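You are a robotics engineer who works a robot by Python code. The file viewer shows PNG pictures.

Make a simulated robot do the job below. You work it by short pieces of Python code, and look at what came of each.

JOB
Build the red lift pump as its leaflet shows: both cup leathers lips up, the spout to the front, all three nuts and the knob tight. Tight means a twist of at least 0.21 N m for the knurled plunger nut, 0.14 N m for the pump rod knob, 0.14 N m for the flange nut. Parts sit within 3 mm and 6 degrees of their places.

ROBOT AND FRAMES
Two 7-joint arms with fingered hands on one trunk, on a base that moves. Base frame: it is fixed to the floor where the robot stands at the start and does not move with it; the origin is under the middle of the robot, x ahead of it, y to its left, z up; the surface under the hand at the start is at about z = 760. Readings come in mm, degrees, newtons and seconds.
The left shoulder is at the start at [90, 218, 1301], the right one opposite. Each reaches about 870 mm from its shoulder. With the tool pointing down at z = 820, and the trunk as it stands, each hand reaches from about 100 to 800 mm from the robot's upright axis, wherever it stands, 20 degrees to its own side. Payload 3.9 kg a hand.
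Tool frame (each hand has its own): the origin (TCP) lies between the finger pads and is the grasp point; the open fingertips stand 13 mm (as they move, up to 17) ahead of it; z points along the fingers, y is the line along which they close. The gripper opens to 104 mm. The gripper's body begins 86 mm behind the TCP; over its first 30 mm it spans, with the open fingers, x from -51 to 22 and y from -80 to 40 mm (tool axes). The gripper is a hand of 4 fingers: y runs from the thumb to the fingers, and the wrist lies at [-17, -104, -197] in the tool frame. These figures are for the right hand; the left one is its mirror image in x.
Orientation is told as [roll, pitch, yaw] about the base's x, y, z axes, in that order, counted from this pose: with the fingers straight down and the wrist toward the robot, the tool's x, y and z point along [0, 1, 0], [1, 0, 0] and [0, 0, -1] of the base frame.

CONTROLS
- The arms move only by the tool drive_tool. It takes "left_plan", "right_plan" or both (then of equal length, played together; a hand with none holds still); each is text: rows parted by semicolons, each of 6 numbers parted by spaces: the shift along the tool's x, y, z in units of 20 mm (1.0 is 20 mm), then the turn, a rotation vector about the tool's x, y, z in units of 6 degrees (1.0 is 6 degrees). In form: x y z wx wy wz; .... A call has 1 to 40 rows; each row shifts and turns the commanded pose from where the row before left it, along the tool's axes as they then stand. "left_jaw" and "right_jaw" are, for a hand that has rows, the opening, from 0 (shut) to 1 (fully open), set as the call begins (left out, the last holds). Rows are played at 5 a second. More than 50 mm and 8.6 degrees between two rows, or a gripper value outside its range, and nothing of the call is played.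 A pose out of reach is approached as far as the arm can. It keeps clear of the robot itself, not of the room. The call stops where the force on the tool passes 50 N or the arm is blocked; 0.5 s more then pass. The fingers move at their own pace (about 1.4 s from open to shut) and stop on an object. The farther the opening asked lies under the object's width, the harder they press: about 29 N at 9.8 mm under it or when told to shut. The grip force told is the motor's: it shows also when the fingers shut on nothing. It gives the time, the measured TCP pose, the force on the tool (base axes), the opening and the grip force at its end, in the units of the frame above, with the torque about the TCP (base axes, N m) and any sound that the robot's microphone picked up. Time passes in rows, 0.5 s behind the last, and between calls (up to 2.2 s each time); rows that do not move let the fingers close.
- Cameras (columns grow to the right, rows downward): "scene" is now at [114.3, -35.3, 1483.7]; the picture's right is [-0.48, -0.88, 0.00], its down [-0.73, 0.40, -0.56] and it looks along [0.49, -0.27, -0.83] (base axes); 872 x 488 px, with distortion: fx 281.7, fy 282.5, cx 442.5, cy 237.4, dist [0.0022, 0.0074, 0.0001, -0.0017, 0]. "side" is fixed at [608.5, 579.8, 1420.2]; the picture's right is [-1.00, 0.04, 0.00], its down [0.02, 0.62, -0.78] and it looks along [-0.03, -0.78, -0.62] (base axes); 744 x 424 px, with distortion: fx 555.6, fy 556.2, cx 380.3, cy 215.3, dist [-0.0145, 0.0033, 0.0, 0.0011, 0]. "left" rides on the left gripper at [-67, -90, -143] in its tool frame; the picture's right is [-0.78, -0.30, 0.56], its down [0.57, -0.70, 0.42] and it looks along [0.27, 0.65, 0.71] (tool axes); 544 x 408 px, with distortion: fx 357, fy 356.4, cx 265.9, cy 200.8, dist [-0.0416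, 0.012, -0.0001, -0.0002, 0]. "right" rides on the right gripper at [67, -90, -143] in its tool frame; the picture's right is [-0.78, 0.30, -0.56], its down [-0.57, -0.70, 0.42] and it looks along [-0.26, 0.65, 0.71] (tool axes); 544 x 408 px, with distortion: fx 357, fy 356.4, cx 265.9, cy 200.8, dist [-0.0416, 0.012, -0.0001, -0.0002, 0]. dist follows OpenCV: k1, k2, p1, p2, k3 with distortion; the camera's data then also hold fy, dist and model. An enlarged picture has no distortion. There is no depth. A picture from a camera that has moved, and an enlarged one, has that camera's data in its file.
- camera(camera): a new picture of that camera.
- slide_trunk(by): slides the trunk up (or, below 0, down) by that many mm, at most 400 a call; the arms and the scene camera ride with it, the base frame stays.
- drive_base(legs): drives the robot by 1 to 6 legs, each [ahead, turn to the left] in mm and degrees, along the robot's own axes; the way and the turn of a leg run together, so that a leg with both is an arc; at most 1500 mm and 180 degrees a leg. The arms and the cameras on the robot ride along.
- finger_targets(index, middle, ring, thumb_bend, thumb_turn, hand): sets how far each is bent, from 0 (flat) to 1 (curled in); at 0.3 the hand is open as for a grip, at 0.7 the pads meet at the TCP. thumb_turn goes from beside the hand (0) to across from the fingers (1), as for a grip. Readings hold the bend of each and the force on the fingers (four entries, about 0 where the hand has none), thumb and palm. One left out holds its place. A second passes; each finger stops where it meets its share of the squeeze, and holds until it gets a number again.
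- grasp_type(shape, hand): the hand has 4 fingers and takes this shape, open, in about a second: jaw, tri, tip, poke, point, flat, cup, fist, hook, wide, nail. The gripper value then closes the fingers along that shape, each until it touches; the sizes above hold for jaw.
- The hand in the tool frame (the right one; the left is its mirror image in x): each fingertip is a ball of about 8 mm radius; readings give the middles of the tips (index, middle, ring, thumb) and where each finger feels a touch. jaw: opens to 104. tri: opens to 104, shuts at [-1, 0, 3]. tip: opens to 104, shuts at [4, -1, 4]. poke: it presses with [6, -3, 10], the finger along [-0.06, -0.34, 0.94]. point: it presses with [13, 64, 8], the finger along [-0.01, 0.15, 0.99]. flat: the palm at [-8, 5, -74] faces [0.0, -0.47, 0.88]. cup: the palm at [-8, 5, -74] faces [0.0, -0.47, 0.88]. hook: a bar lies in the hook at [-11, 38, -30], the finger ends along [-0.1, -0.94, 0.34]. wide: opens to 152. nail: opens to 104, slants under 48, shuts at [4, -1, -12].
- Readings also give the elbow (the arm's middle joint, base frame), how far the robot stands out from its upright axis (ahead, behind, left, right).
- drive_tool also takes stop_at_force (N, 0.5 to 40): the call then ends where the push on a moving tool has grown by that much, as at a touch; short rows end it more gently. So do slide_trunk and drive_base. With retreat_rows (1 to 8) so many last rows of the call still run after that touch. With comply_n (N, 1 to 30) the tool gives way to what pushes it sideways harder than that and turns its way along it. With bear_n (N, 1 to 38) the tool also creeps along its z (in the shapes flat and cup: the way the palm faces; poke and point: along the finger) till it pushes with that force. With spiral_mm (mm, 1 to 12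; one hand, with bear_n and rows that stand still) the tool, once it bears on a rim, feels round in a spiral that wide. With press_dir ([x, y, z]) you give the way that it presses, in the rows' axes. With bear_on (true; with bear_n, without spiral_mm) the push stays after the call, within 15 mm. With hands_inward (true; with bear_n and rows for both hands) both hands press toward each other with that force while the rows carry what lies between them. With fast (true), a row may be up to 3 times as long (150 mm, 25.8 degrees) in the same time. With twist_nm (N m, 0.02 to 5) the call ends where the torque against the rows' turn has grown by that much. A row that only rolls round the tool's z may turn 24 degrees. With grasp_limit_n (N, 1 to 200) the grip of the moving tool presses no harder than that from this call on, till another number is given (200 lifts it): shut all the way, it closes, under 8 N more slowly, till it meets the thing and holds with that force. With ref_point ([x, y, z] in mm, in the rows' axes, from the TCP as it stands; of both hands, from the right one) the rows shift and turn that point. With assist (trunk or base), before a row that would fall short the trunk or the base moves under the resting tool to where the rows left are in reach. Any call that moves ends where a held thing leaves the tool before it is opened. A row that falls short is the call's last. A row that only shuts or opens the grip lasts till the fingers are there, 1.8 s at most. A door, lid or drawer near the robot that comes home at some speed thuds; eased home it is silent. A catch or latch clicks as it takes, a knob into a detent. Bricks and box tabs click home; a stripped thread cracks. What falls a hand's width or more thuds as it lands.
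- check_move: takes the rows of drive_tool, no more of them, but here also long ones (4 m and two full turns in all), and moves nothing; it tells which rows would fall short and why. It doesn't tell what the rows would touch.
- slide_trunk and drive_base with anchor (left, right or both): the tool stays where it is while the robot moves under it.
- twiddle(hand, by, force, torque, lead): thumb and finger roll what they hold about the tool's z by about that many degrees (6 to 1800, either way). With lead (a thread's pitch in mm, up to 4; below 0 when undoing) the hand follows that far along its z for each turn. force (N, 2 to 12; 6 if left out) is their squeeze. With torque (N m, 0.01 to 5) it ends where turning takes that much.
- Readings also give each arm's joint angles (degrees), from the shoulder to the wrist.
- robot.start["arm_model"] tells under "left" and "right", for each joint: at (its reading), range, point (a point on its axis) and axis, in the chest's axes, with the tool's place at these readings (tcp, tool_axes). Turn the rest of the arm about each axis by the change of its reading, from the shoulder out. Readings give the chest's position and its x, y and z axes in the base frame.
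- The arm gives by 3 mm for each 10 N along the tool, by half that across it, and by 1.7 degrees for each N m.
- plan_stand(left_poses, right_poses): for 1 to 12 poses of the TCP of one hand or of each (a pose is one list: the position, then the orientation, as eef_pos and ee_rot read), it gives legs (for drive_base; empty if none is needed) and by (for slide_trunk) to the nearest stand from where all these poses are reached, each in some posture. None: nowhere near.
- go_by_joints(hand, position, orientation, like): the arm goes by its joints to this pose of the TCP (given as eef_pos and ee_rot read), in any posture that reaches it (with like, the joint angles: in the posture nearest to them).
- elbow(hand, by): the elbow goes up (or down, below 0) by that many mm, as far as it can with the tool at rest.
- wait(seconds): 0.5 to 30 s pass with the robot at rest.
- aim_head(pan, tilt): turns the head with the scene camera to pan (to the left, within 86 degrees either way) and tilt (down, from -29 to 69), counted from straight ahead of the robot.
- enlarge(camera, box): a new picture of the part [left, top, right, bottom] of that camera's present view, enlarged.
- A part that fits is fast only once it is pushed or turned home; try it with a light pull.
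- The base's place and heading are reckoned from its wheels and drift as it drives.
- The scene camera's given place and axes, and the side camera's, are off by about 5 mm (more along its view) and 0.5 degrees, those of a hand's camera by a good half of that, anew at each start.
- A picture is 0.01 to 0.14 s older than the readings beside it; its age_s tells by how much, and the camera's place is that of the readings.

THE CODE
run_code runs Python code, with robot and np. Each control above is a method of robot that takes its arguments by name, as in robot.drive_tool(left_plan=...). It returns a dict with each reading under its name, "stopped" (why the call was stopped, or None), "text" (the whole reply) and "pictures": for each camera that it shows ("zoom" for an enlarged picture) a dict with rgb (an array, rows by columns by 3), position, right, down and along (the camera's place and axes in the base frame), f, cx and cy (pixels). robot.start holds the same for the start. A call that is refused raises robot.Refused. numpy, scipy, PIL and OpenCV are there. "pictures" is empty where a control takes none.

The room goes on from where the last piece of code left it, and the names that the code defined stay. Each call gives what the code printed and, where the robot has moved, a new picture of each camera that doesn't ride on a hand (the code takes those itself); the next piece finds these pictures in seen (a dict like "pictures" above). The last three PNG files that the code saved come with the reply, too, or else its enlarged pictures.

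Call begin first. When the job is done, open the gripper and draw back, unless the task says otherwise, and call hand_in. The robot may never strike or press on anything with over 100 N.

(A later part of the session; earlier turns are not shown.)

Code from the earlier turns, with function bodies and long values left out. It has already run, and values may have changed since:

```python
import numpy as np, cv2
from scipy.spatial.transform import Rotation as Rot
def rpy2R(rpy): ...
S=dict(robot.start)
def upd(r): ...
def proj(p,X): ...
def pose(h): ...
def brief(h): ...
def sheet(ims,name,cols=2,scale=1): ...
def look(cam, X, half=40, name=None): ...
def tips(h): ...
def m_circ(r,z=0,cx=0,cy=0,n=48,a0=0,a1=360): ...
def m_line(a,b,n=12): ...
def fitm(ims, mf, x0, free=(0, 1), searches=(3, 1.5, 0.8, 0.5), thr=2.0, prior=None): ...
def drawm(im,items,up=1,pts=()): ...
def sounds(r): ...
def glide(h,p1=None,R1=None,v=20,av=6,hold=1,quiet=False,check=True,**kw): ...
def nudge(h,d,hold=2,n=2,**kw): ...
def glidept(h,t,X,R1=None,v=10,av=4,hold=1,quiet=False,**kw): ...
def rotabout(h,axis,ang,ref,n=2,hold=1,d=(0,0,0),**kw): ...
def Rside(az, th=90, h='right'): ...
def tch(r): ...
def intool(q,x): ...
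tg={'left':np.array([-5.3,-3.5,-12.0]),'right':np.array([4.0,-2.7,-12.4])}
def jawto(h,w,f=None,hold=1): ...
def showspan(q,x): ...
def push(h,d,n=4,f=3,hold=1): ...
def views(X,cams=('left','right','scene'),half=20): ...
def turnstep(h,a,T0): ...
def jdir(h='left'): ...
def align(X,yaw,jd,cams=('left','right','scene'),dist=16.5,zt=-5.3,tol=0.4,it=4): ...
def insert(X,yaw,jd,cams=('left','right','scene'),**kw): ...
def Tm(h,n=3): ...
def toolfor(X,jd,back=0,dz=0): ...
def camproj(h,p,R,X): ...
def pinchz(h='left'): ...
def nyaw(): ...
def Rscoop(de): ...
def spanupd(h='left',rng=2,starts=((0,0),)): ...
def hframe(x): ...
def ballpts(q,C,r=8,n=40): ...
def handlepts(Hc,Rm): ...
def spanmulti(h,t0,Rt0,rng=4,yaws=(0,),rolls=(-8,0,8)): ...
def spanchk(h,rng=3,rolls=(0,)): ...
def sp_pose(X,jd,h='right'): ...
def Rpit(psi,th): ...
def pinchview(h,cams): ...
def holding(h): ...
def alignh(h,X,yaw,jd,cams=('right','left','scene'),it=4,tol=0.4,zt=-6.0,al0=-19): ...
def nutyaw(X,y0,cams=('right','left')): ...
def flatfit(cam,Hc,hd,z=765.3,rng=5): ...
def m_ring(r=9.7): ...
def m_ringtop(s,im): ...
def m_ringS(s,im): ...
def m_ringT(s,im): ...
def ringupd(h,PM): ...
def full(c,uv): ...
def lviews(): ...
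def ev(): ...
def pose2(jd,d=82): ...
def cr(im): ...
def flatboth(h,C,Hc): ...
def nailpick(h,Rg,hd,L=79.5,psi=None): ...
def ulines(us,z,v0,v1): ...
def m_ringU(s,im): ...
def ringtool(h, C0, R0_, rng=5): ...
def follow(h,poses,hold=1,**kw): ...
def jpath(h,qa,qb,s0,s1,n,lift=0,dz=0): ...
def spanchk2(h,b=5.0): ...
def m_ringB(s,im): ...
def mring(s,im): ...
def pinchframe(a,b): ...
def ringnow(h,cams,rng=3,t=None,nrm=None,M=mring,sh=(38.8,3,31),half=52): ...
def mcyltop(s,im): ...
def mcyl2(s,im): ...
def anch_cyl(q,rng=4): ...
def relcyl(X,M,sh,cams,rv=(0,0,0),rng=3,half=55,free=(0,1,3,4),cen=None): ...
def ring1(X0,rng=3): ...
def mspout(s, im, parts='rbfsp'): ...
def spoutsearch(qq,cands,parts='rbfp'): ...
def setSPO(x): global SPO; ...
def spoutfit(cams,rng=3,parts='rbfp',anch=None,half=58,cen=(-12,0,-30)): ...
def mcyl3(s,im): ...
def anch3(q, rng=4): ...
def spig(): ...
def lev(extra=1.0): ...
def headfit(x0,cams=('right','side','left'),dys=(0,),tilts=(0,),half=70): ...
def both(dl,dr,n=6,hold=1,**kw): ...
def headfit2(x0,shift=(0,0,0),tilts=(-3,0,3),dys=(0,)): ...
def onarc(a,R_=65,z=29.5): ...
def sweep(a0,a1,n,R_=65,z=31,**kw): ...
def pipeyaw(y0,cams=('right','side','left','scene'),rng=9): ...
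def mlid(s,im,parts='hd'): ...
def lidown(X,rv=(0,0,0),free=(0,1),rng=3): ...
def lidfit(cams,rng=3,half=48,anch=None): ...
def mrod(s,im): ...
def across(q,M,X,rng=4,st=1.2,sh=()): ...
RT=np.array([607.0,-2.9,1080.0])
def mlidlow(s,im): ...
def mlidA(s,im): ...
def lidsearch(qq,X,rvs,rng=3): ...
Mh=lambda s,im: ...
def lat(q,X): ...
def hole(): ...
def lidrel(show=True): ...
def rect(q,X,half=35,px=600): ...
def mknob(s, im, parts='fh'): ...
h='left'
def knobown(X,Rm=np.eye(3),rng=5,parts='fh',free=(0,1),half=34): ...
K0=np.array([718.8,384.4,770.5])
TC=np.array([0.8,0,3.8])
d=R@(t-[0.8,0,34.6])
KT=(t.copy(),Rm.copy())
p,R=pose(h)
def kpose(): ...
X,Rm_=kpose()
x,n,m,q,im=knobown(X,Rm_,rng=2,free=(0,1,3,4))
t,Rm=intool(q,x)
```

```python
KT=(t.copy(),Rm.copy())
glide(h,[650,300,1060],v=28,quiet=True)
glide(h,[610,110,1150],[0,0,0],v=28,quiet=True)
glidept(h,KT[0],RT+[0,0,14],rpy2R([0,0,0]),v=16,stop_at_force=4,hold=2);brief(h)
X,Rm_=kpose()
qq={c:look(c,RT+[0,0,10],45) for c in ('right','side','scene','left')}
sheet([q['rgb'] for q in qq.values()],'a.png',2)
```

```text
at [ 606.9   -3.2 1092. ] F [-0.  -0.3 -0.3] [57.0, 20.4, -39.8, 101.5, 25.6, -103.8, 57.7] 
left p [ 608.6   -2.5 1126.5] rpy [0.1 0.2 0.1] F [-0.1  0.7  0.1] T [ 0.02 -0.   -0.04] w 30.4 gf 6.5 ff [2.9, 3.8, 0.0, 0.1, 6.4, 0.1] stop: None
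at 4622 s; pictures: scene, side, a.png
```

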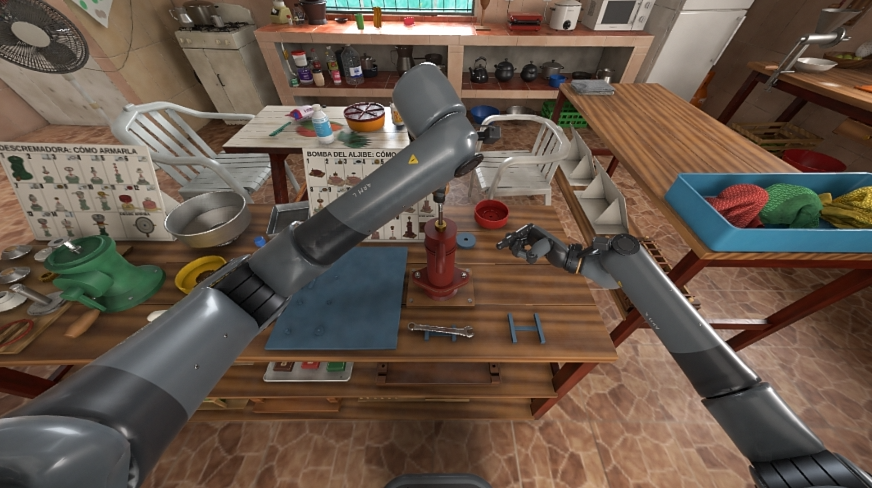

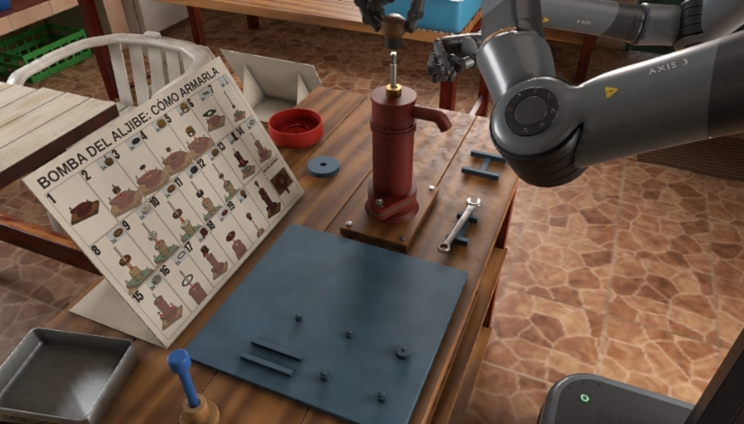

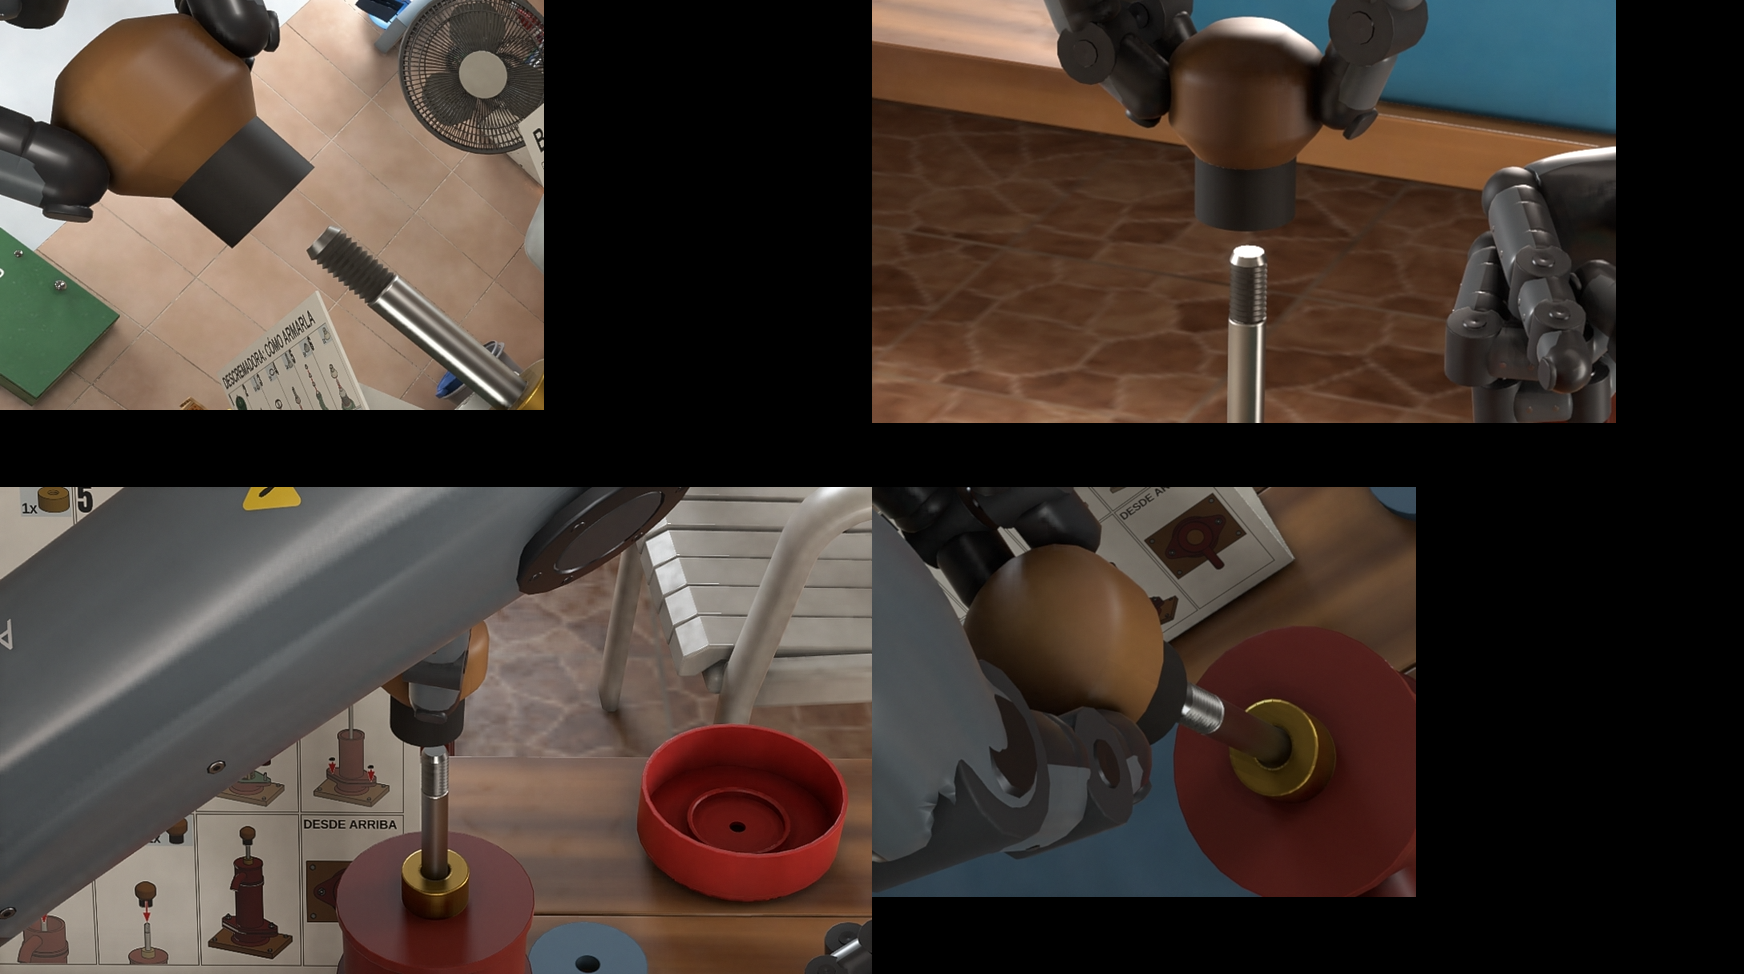

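```python
def mfoot(s,im):
    v=mknob.R.T@(im['position']-mknob.at);D=np.hypot(v[0],v[1]);a=np.degrees(np.arctan2(v[1],v[0]));rf=12.9;d=np.degrees(np.arccos(rf/D));el=np.degrees(np.arctan2(v[2],D))
    P_=lambda r,c,z:[r*np.cos(np.radians(c)),r*np.sin(np.radians(c)),z]
    top=14.5 if el<30 else 10
    o=[m_circ(rf,0,n=20,a0=a-75,a1=a+75)]+[m_line(P_(rf,c,1),P_(rf,c,top),16) for c in (a-d,a+d)]
    if el<24: o+=[m_circ(rf,s[0],n=14,a0=a-70,a1=a+70)]
    if el<10: o+=[m_line(P_(13.6,c,s[0]+0.9),P_(19.2,c,23.6),8) for c in (a-d,a+d)]
    return np.vstack(o)
def mshank(s,im):
    v=im['position']-RT;an=np.arctan2(v[1],v[0]);o=[m_circ(5,-17.5,n=10,a0=np.degrees(an)-60,a1=np.degrees(an)+60)]
    for c in(an+1.55,an-1.55): o.append(m_line([5*np.cos(c),5*np.sin(c),mshank.z[0]],[5*np.cos(c),5*np.sin(c),mshank.z[1]],14))
    return np.vstack(o)
mshank.z=(-19,-45)
def krel(cams=('right','side','scene'),X=None,qq=None):
    X0,Rm=kpose();X=X0 if X is None else X;A=[];b=[];bt=[];ims=[];dzs=[]
    for c in cams:
        q=qq[c] if qq else look(c,RT+[0,0,0],42);mknob.at=X;mknob.R=np.eye(3)
        d,n,m=across(q,mfoot,X,rng=5.5,st=1.3,sh=(15.5,))
        v=q['position']-X;v/=np.linalg.norm(v);e1=np.cross([0,0,1],v);e1/=np.linalg.norm(e1);e2=np.cross(v,e1);vh=np.cross(e1,[0,0,1.])
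        res=[fitm([q],mfoot,np.r_[X+d,vh*t,15.5],free=(0,1,2,3,4),searches=(1.2,.8,.5,.3),prior=np.array([.02,.02,.02,.01,.01])) for t in (-4,0,4)]
        y,n,m=max(res,key=lambda t:(t[1],-t[2]));ax=Rot.from_rotvec(np.radians(y[3:6])).as_matrix()[:,2]
        d2,n2,m2=across(q,mshank,RT,rng=4.8)
        rel=y[:3]-RT-d2;rel-=v*(rel@v)*0;la=rel@e1;tl_=np.degrees(ax@e1)
        print('   ',c,'foot',n,m,'rod',d2.round(1),n2,'lateral %.2f'%la,'up %.1f'%((rel@e2)/e2[2]),'lean %.1f'%tl_,'e1',e1[:2].round(2))
        A.append(e1[:2]);b.append(la);bt.append(tl_);dzs.append((rel@e2,e2));ims.append(drawm(q,[(mfoot,y),(mshank,np.r_[RT+d2,0,0,0])]))
    s=np.linalg.lstsq(np.array(A),np.array(b),rcond=None)[0];t=np.linalg.lstsq(np.array(A),np.array(bt),rcond=None)[0]
    dz=[(a-s@e[:2])/e[2] for a,e in dzs];print('foot - rod top',s.round(2),'dz',np.round(dz,1),'lean',t.round(1));return np.r_[s,dz[0]],t,ims
d,t,ims=krel(qq=qq);sheet(ims,'a.png',2)
```

```text
right foot 70 0.03 rod [ 1.3 -0.7 -3.5] 38 lateral -0.52 up 14.6 lean 1.6 e1 [ 0.92 -0.38]
    side foot 66 0.02 rod [-1.4  0.1 -1.4] 33 lateral -1.17 up 10.9 lean -0.1 e1 [-0.93 -0.36]
    scene foot 56 0.01 rod [-1.2 -0.1 -1.5] 39 lateral -2.94 up 13.4 lean 1.8 e1 [-0. -1.]
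foot - rod top [0.39 2.79] dz [14.7 11.8 13.1] lean [ 0.9 -1.9]
at 4622 s; pictures: a.png
```

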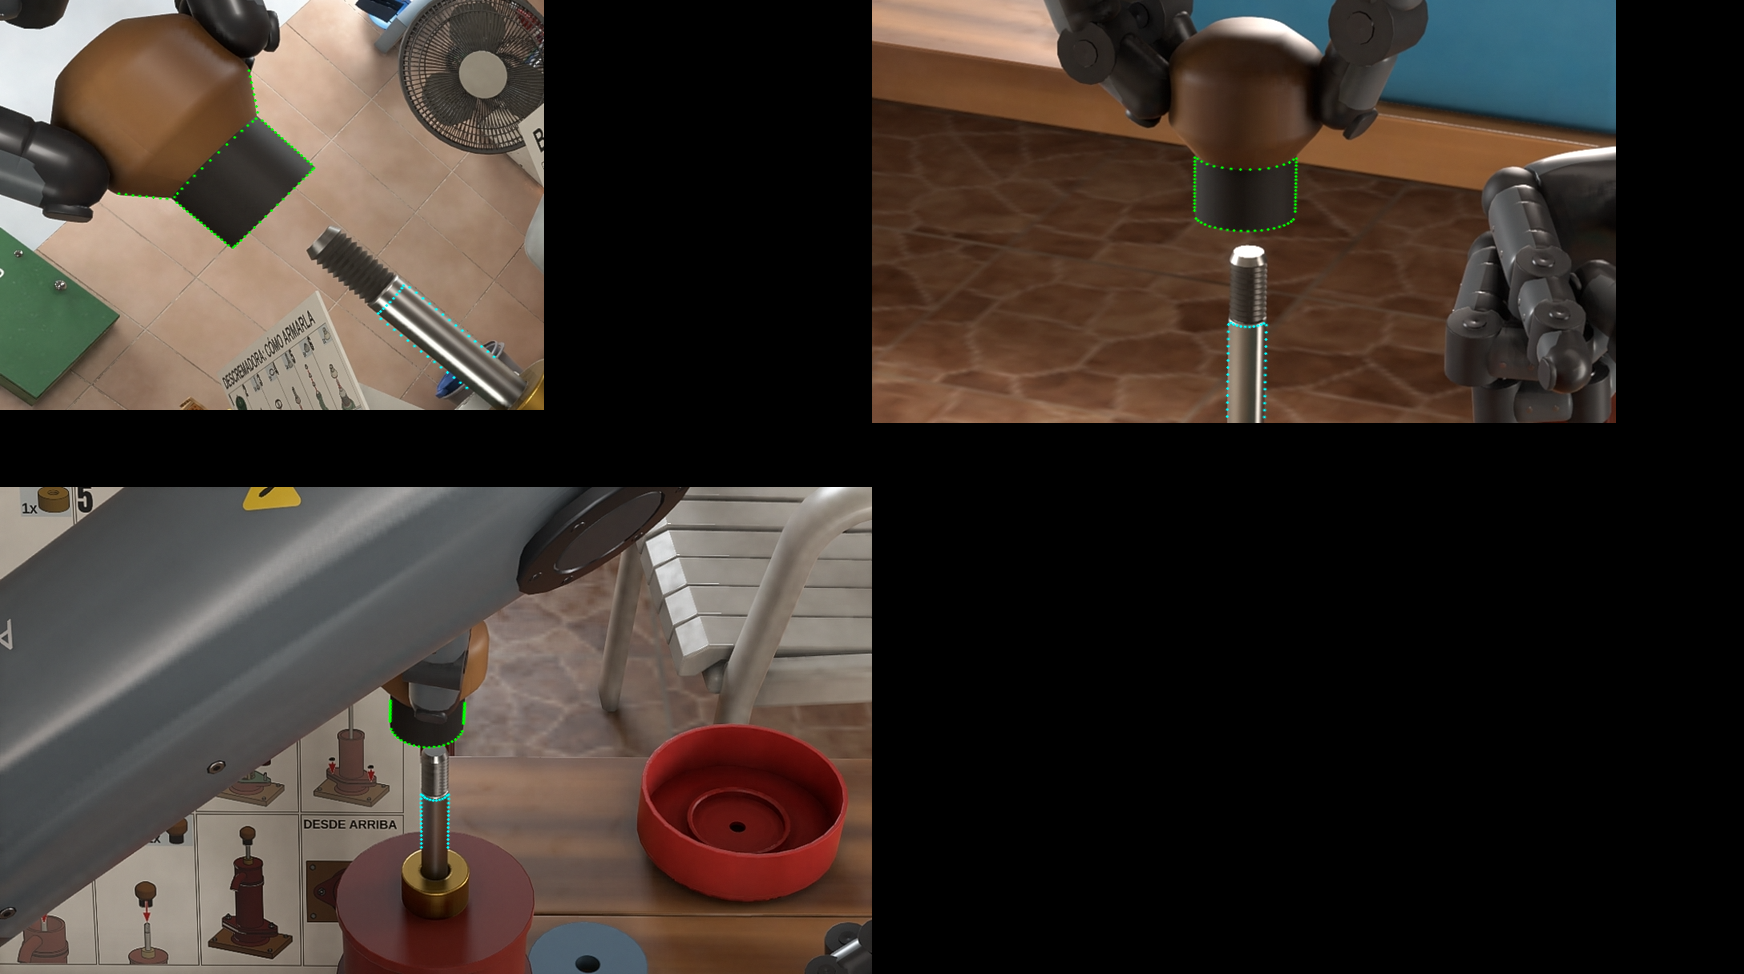

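```python
sounds(upd(robot.elbow(hand='left',by=60)));print(S['left_joint angles'],S['left_elbow'])
def kfix(d,t,dz=0,g=1.0):
    p,R=pose(h);rv=np.array([t[1],-t[0],0.]);a=np.linalg.norm(rv)
    r=rotabout(h,rv/max(a,1e-6),a,KT[0],n=2,hold=2,d=(-d[0]*g,-d[1]*g,dz),stop_at_force=2.5);sounds(r);brief(h);return r
kfix(d,t,-3)
mshank0=mshank
def mshank(s,im):
    return np.vstack([mrod(s,im),m_circ(3.9,0,n=8,a0=np.degrees(np.arctan2(*(im['position']-RT)[1::-1]))-50,a1=np.degrees(np.arctan2(*(im['position']-RT)[1::-1]))+50)]) if (mshank.top and im['cam']=='right') else mshank0(s,im)
mshank.top=True;mshank.z=(-19,-45)
d,t,ims=krel();sheet(ims,'a.png',2)
```

```text
[65.5, 32.3, -50.7, 104.3, 39.5, -97.2, 68.4] [447.1, 136.2, 1188.0]
left p [ 608.1   -3.5 1124.2] rpy [-1.8 -0.6  0.1] F [-1.   0.4  0.1] T [-0.01  0.01 -0.01] w 30.4 gf 6.7 ff [3.0, 3.9, 0.1, 0.0, 6.5, 0.0] stop: None
    right foot 69 0.02 rod [ 1.8 -0.8 -2.6] 50 lateral -0.48 up 10.7 lean 0.2 e1 [ 0.92 -0.39]
    side foot 69 0.04 rod [-1.4  0.1 -1.4] 33 lateral 0.18 up 8.7 lean 0.1 e1 [-0.93 -0.35]
    scene foot 57 0.01 rod [-1.1 -0.1 -1.3] 38 lateral -0.54 up 9.7 lean -0.0 e1 [-0.01 -1.  ]
foot - rod top [-0.35  0.51] dz [10.7  9.  10. ] lean [ 0.1 -0. ]
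at 4624 s; pictures: scene, side, a.png
```

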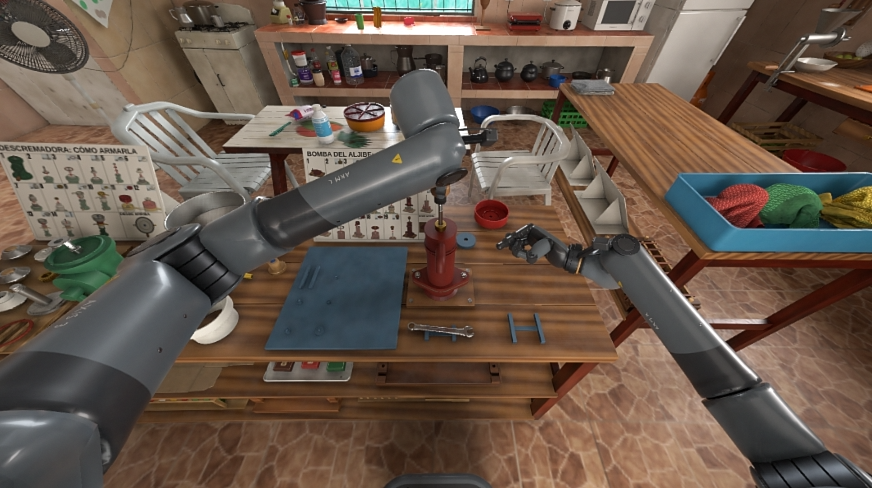

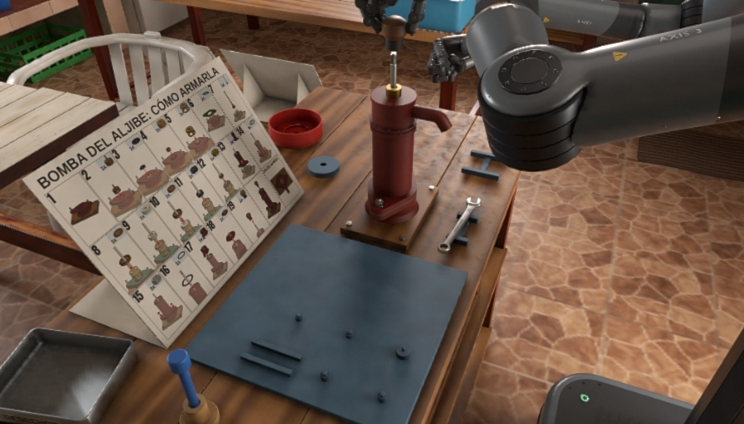

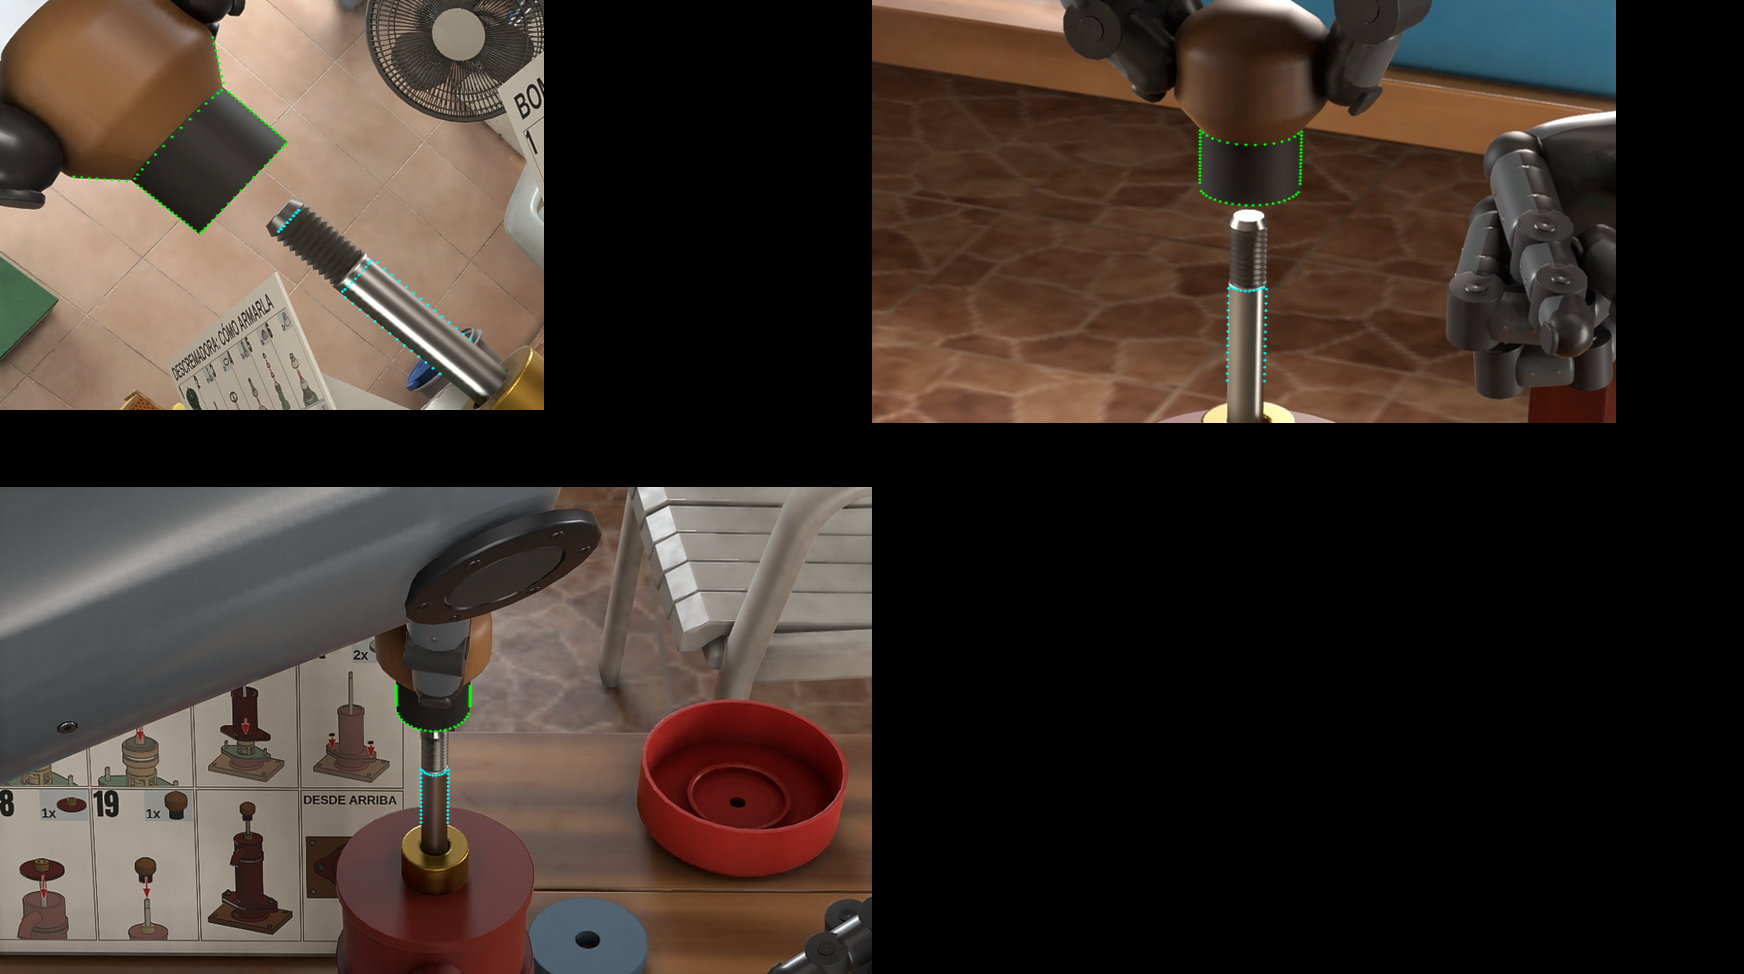

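```python
mshank.top=False
r=push(h,[0.3,-0.4,-7],n=3,f=2.5,hold=1)
d,t,ims=krel(('right','side'))
if not r.get('stopped'):
    r=push(h,[-d[0]*0.5*0,0,-6],n=6,f=2.0,hold=1)
d,t,ims=krel();sheet(ims,'a.png',2)
```

```text
left p [ 608.8   -5.1 1116.5] rpy [-1.7 -0.7  0.1] F [ 0.4  0.4 -1.3] T [ 0.02 -0.   -0.01] w 30.4 gf 6.8 ff [3.1, 3.9, 0.1, 0.0, 6.4, 0.1] stop: None
    right foot 68 0.02 rod [ 1.4 -0.7 -3.6] 38 lateral 1.56 up 4.3 lean 0.2 e1 [ 0.92 -0.39]
    side foot 70 0.05 rod [-1.4  0.1 -1.4] 32 lateral -0.63 up 2.1 lean -0.0 e1 [-0.93 -0.35]
foot - rod top [ 1.15 -1.27] dz [4.3 1.5] lean [ 0.1 -0.2]
left p [ 608.3   -4.7 1111.4] rpy [-1.7 -0.9  0.1] F [-0.5  0.6  0.2] T [-0.01 -0.03 -0.01] w 27.1 gf 6.9 ff [2.1, 3.3, 0.1, 0.0, 4.7, 0.0] stop: stopped in row 7 (left hand): the force on the tool changed by as much as was asked; the commanded pose now lies on the row's line, as far along as the tool got
    right foot 69 0.03 rod [ 2.1 -0.9 -2.2] 36 lateral 0.19 up -6.5 lean 0.2 e1 [ 0.92 -0.39]
    side foot 67 0.04 rod [-1.4  0.  -1.3] 33 lateral -0.03 up -7.6 lean -0.1 e1 [-0.93 -0.35]
    scene foot 55 0.01 rod [-0.4 -0.1 -0.5] 39 lateral 0.03 up -7.8 lean 0.1 e1 [-0.01 -1.  ]
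foot - rod top [ 0.12 -0.07] dz [-6.5 -7.6 -7.9] lean [ 0.2 -0.1]
at 4627 s; pictures: scene, side, a.png
```

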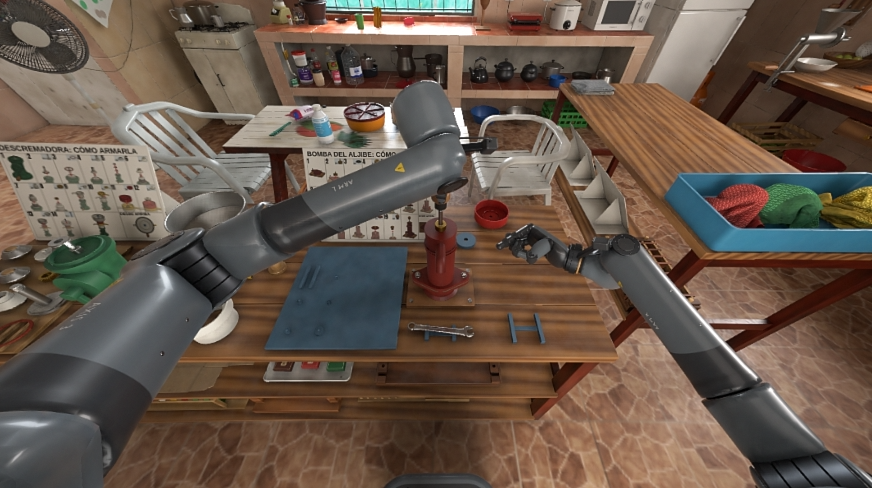

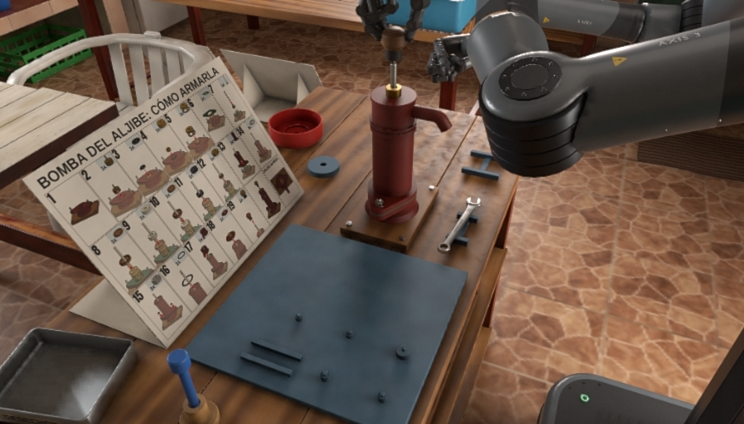

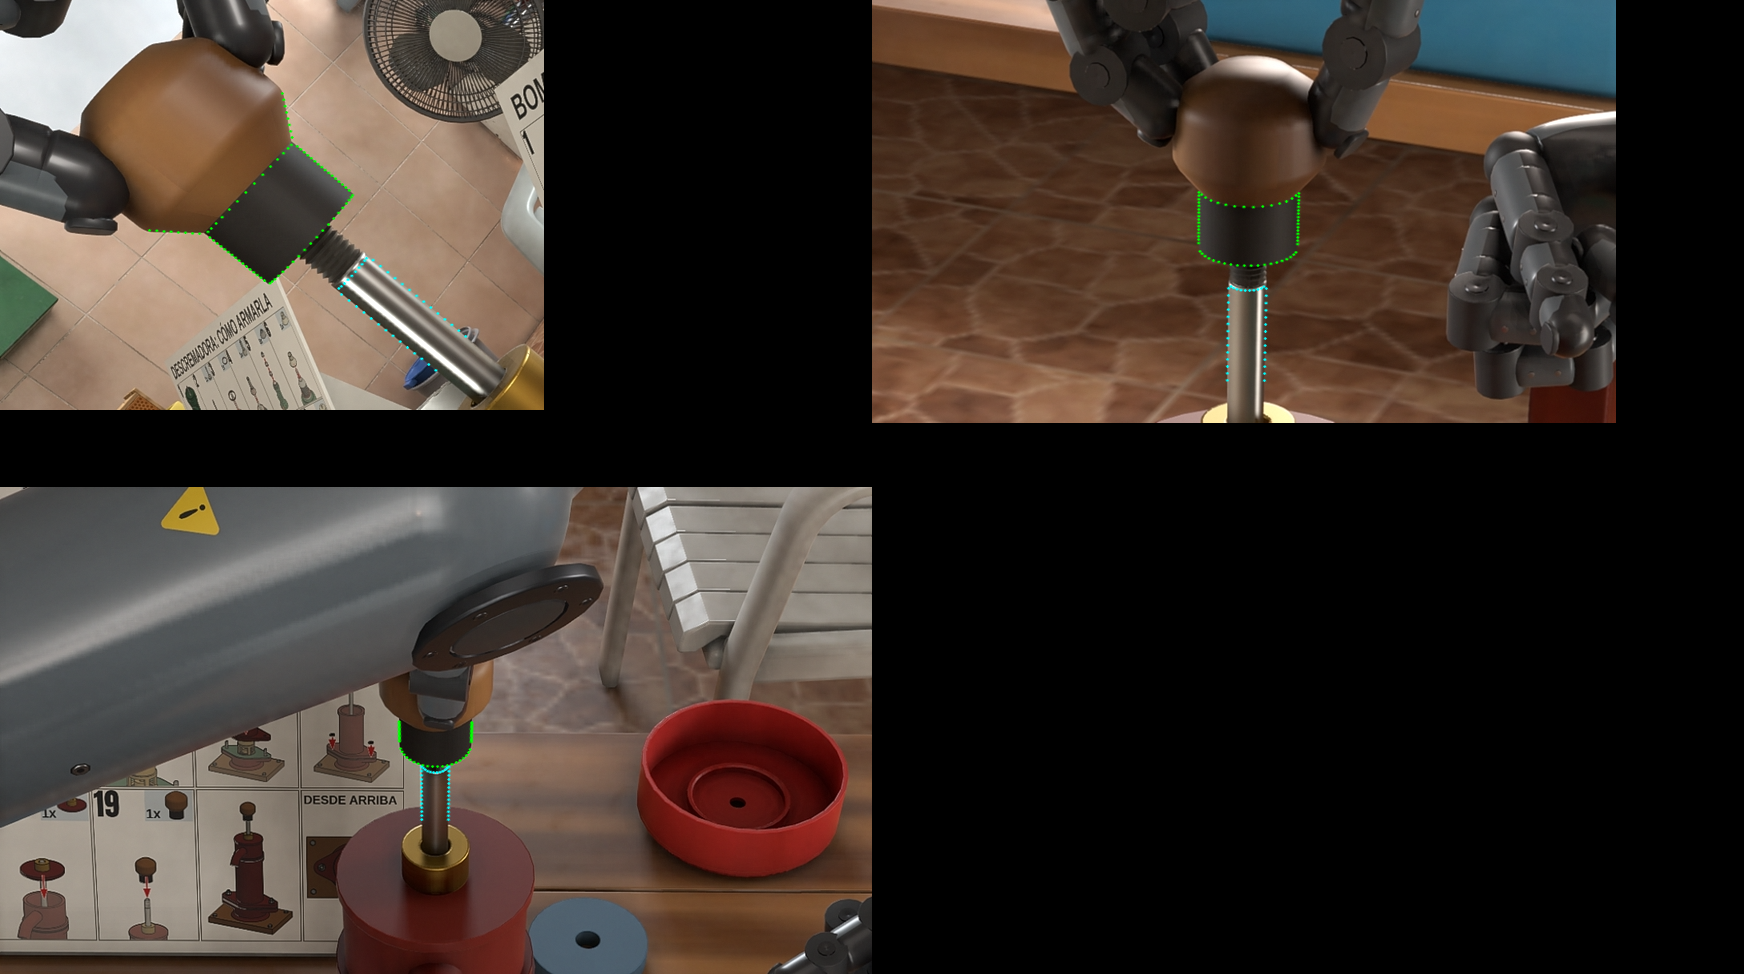

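```python
jawto('left',0.6,None,2);brief('left')
upd(robot.grasp_type(shape='tri',hand='right'))
jawto('right',0.35,5,1);print(S['right_fingertips'])
TR=np.array([-2.0,0,3.5]);tg['right']=TR.copy();RH=Rside(90,86);GP=np.array([607.2,-3.4,1042.])
glidept('right',TR,GP+[0,-75,6],RH,v=12,stop_at_force=4,hold=2)
print(S['right_fingertips'])
d,t,ims=krel(('side',))
sheet([look(c,GP+[0,-30,0],75)['rgb'] for c in ('right','side','scene','left')],'a.png',2)
```

```text
left p [ 608.2   -5.  1111.2] rpy [-1.8 -0.7  0.1] F [-0.   0.3  0.2] T [-0.02 -0.01  0.03] w 61.3 gf 0.1 ff [0.1, 0.0, 0.0, 0.1, 0.0, 0.0] stop: None
[[9.0, 25.6, 3.7], [-11.8, 26.0, 3.8], [-30.2, -6.6, -53.6], [-0.5, -27.4, 2.5]]
  at [ 608.7  -78.3 1048.8] F [-0.1 -0.1  0.6] [15.3, 41.8, -19.4, 104.4, 105.1, -27.8, 29.6] 
[[9.0, 25.6, 3.7], [-11.8, 26.0, 3.8], [-30.2, -6.6, -53.6], [-0.5, -27.4, 2.5]]
    side foot 62 0.05 rod [-1.4  0.1 -1.4] 32 lateral -0.35 up -6.8 lean 0.5 e1 [-0.94 -0.35]
foot - rod top [0.33 0.12] dz [-6.8] lean [-0.5 -0.2]
at 4636 s; pictures: scene, side, a.png
```

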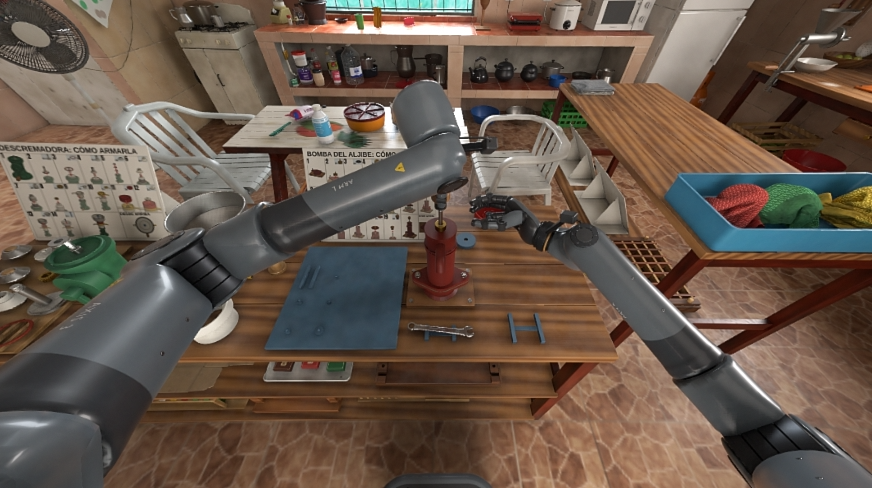

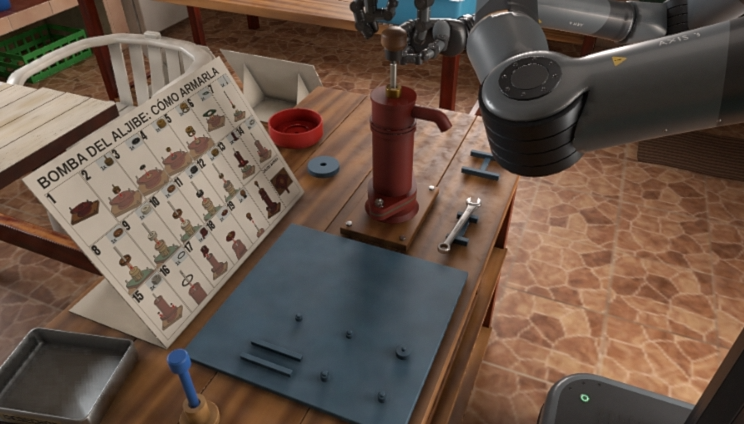

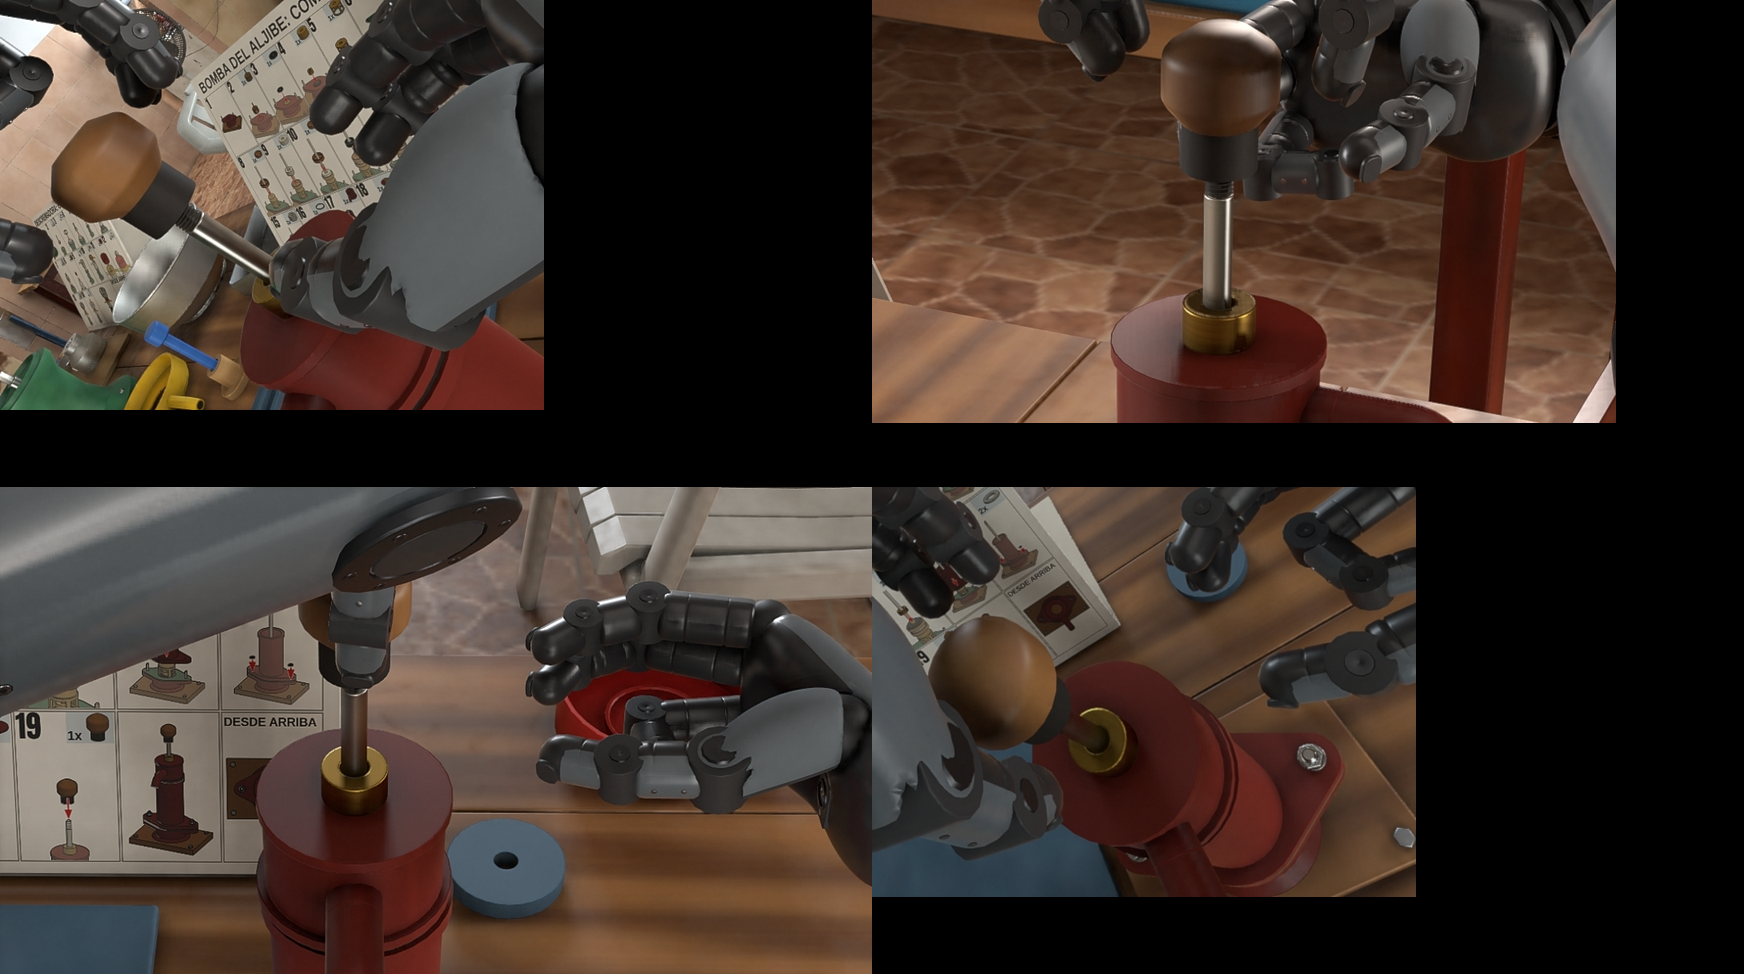

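```python
RH=Rside(90,76)
glidept('right',TR,GP+[0,-25,3],RH,v=7,av=3,stop_at_force=2.5,hold=2)
def tipd(q):
    im=q['rgb'].copy()
    for hh in ('left','right'):
        for t in tips(hh):
            u=proj(q,t);cv2.circle(im,(int(round(u[0])),int(round(u[1]))),2,(0,255,0),-1)
    return im
sheet([tipd(look(c,GP+[0,-15,0],50)) for c in ('right','side','scene','left')],'a.png',2)
```

```text
at [ 606.9  -29.  1046.9] F [ 0.  -0.1  0. ] [23.4, 47.0, -35.3, 109.3, 74.5, -19.0, 59.1]
at 4639 s; pictures: scene, side, a.png
```

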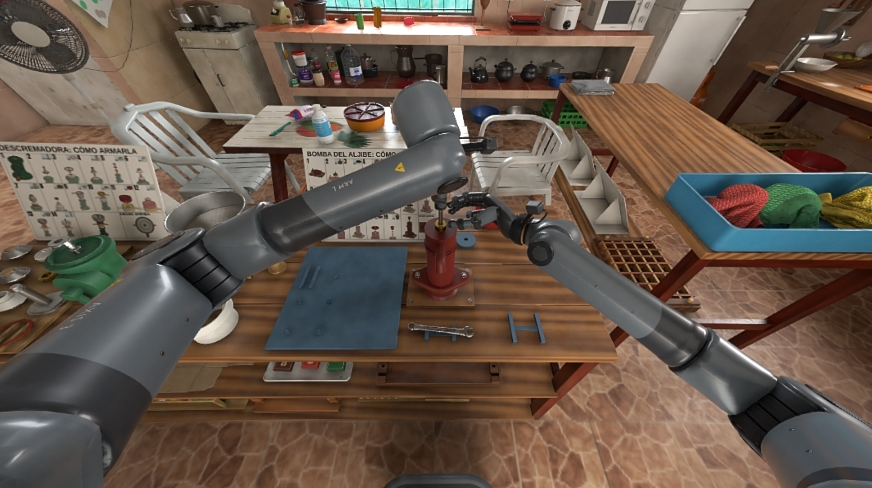

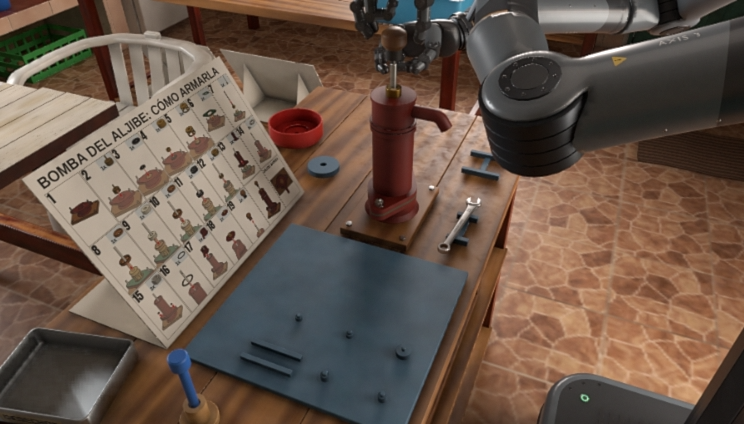

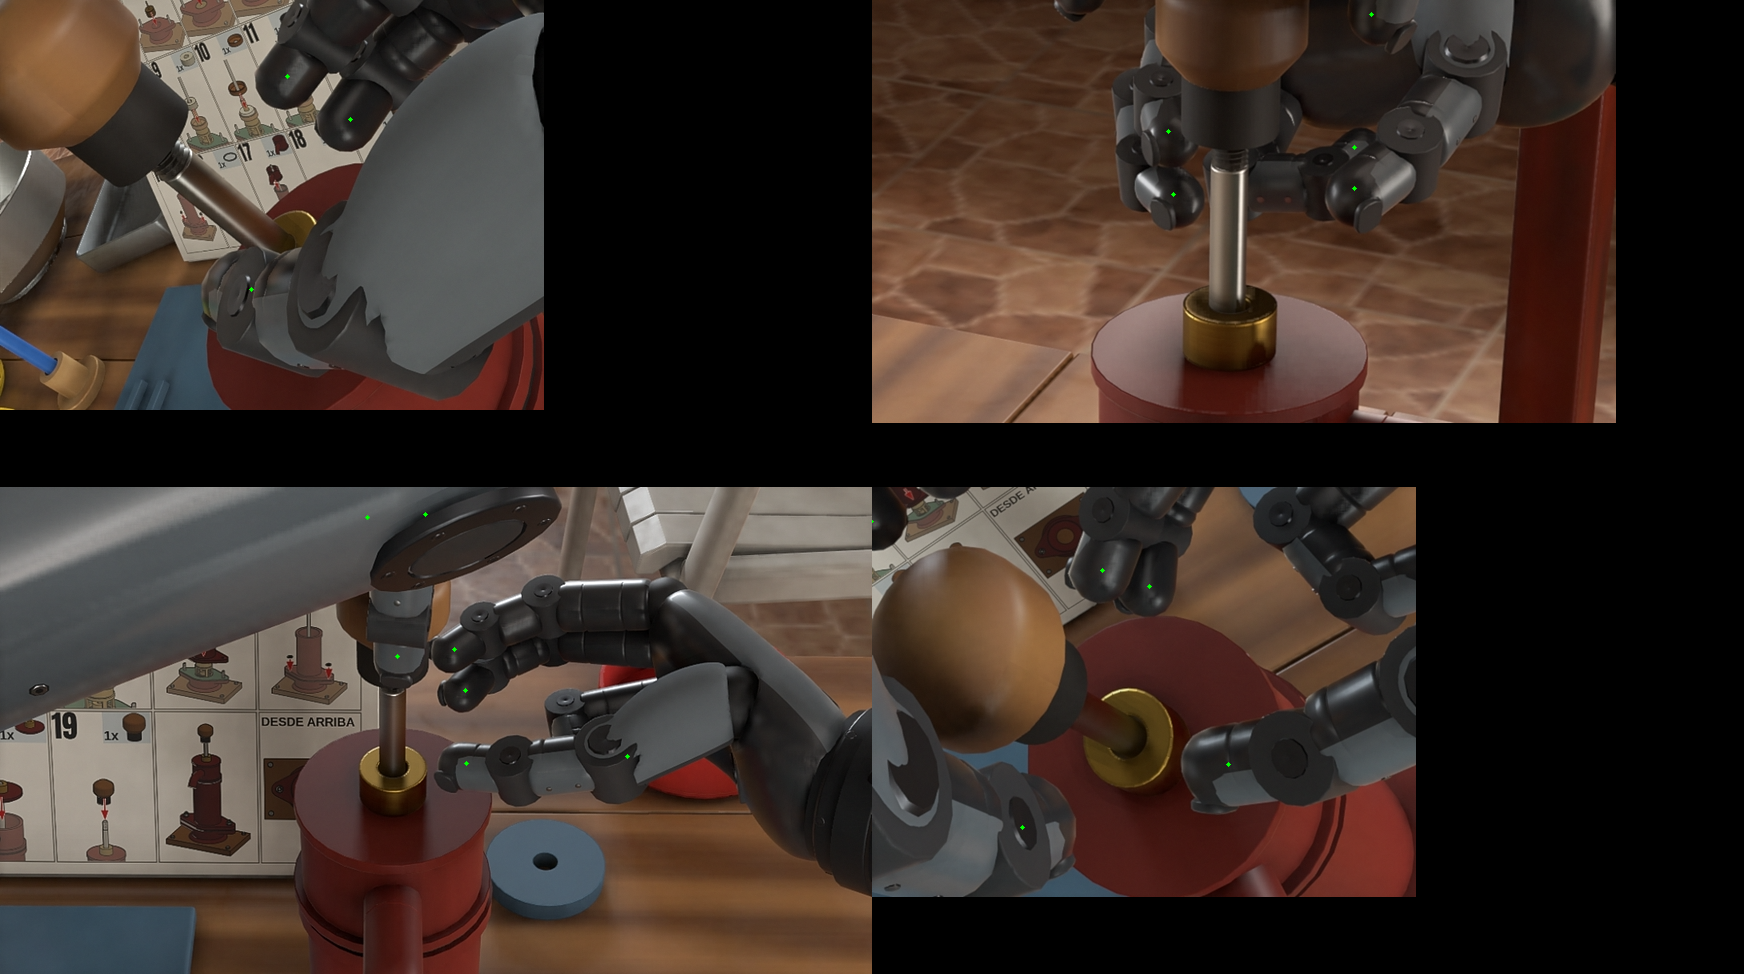

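```python
r=glidept('right',TR,GP+[0,-0.5,0.5],v=4,stop_at_force=2,hold=2)
jawto('right',0.2,5,2);brief('right');print(S['right_fingertips'],tch(S))
print((tips('right')-GP).round(1))
sheet([tipd(look(c,GP+[0,-10,0],45)) for c in ('right','side','scene','left')],'a.png',2)
```

```text
at [ 606.1   -2.8 1040.2] F [-0.1  0.4  0.1] [23.1, 41.7, -36.1, 108.2, 65.6, -20.1, 63.7] 
right p [ 606.3   -5.8 1043. ] rpy [76.4  0.   0.1] F [-0.1 -0.1 -0.2] T [-0.04  0.04 -0.03] w 20.1 gf 0.0 ff [0.0, 0.0, 0.0, 0.0, 0.1, 0.0] stop: None
[[7.0, 17.1, 2.4], [-11.3, 17.7, 3.6], [-29.8, -7.3, -56.6], [0.2, -15.2, 2.1]] []
[[ 16.2   1.6   7.2]
 [ 16.8  -1.5 -10.8]
 [ -8.1 -64.4 -14.7]
 [-16.1  -0.3   0.7]]
at 4643 s; pictures: scene, side, a.png
```

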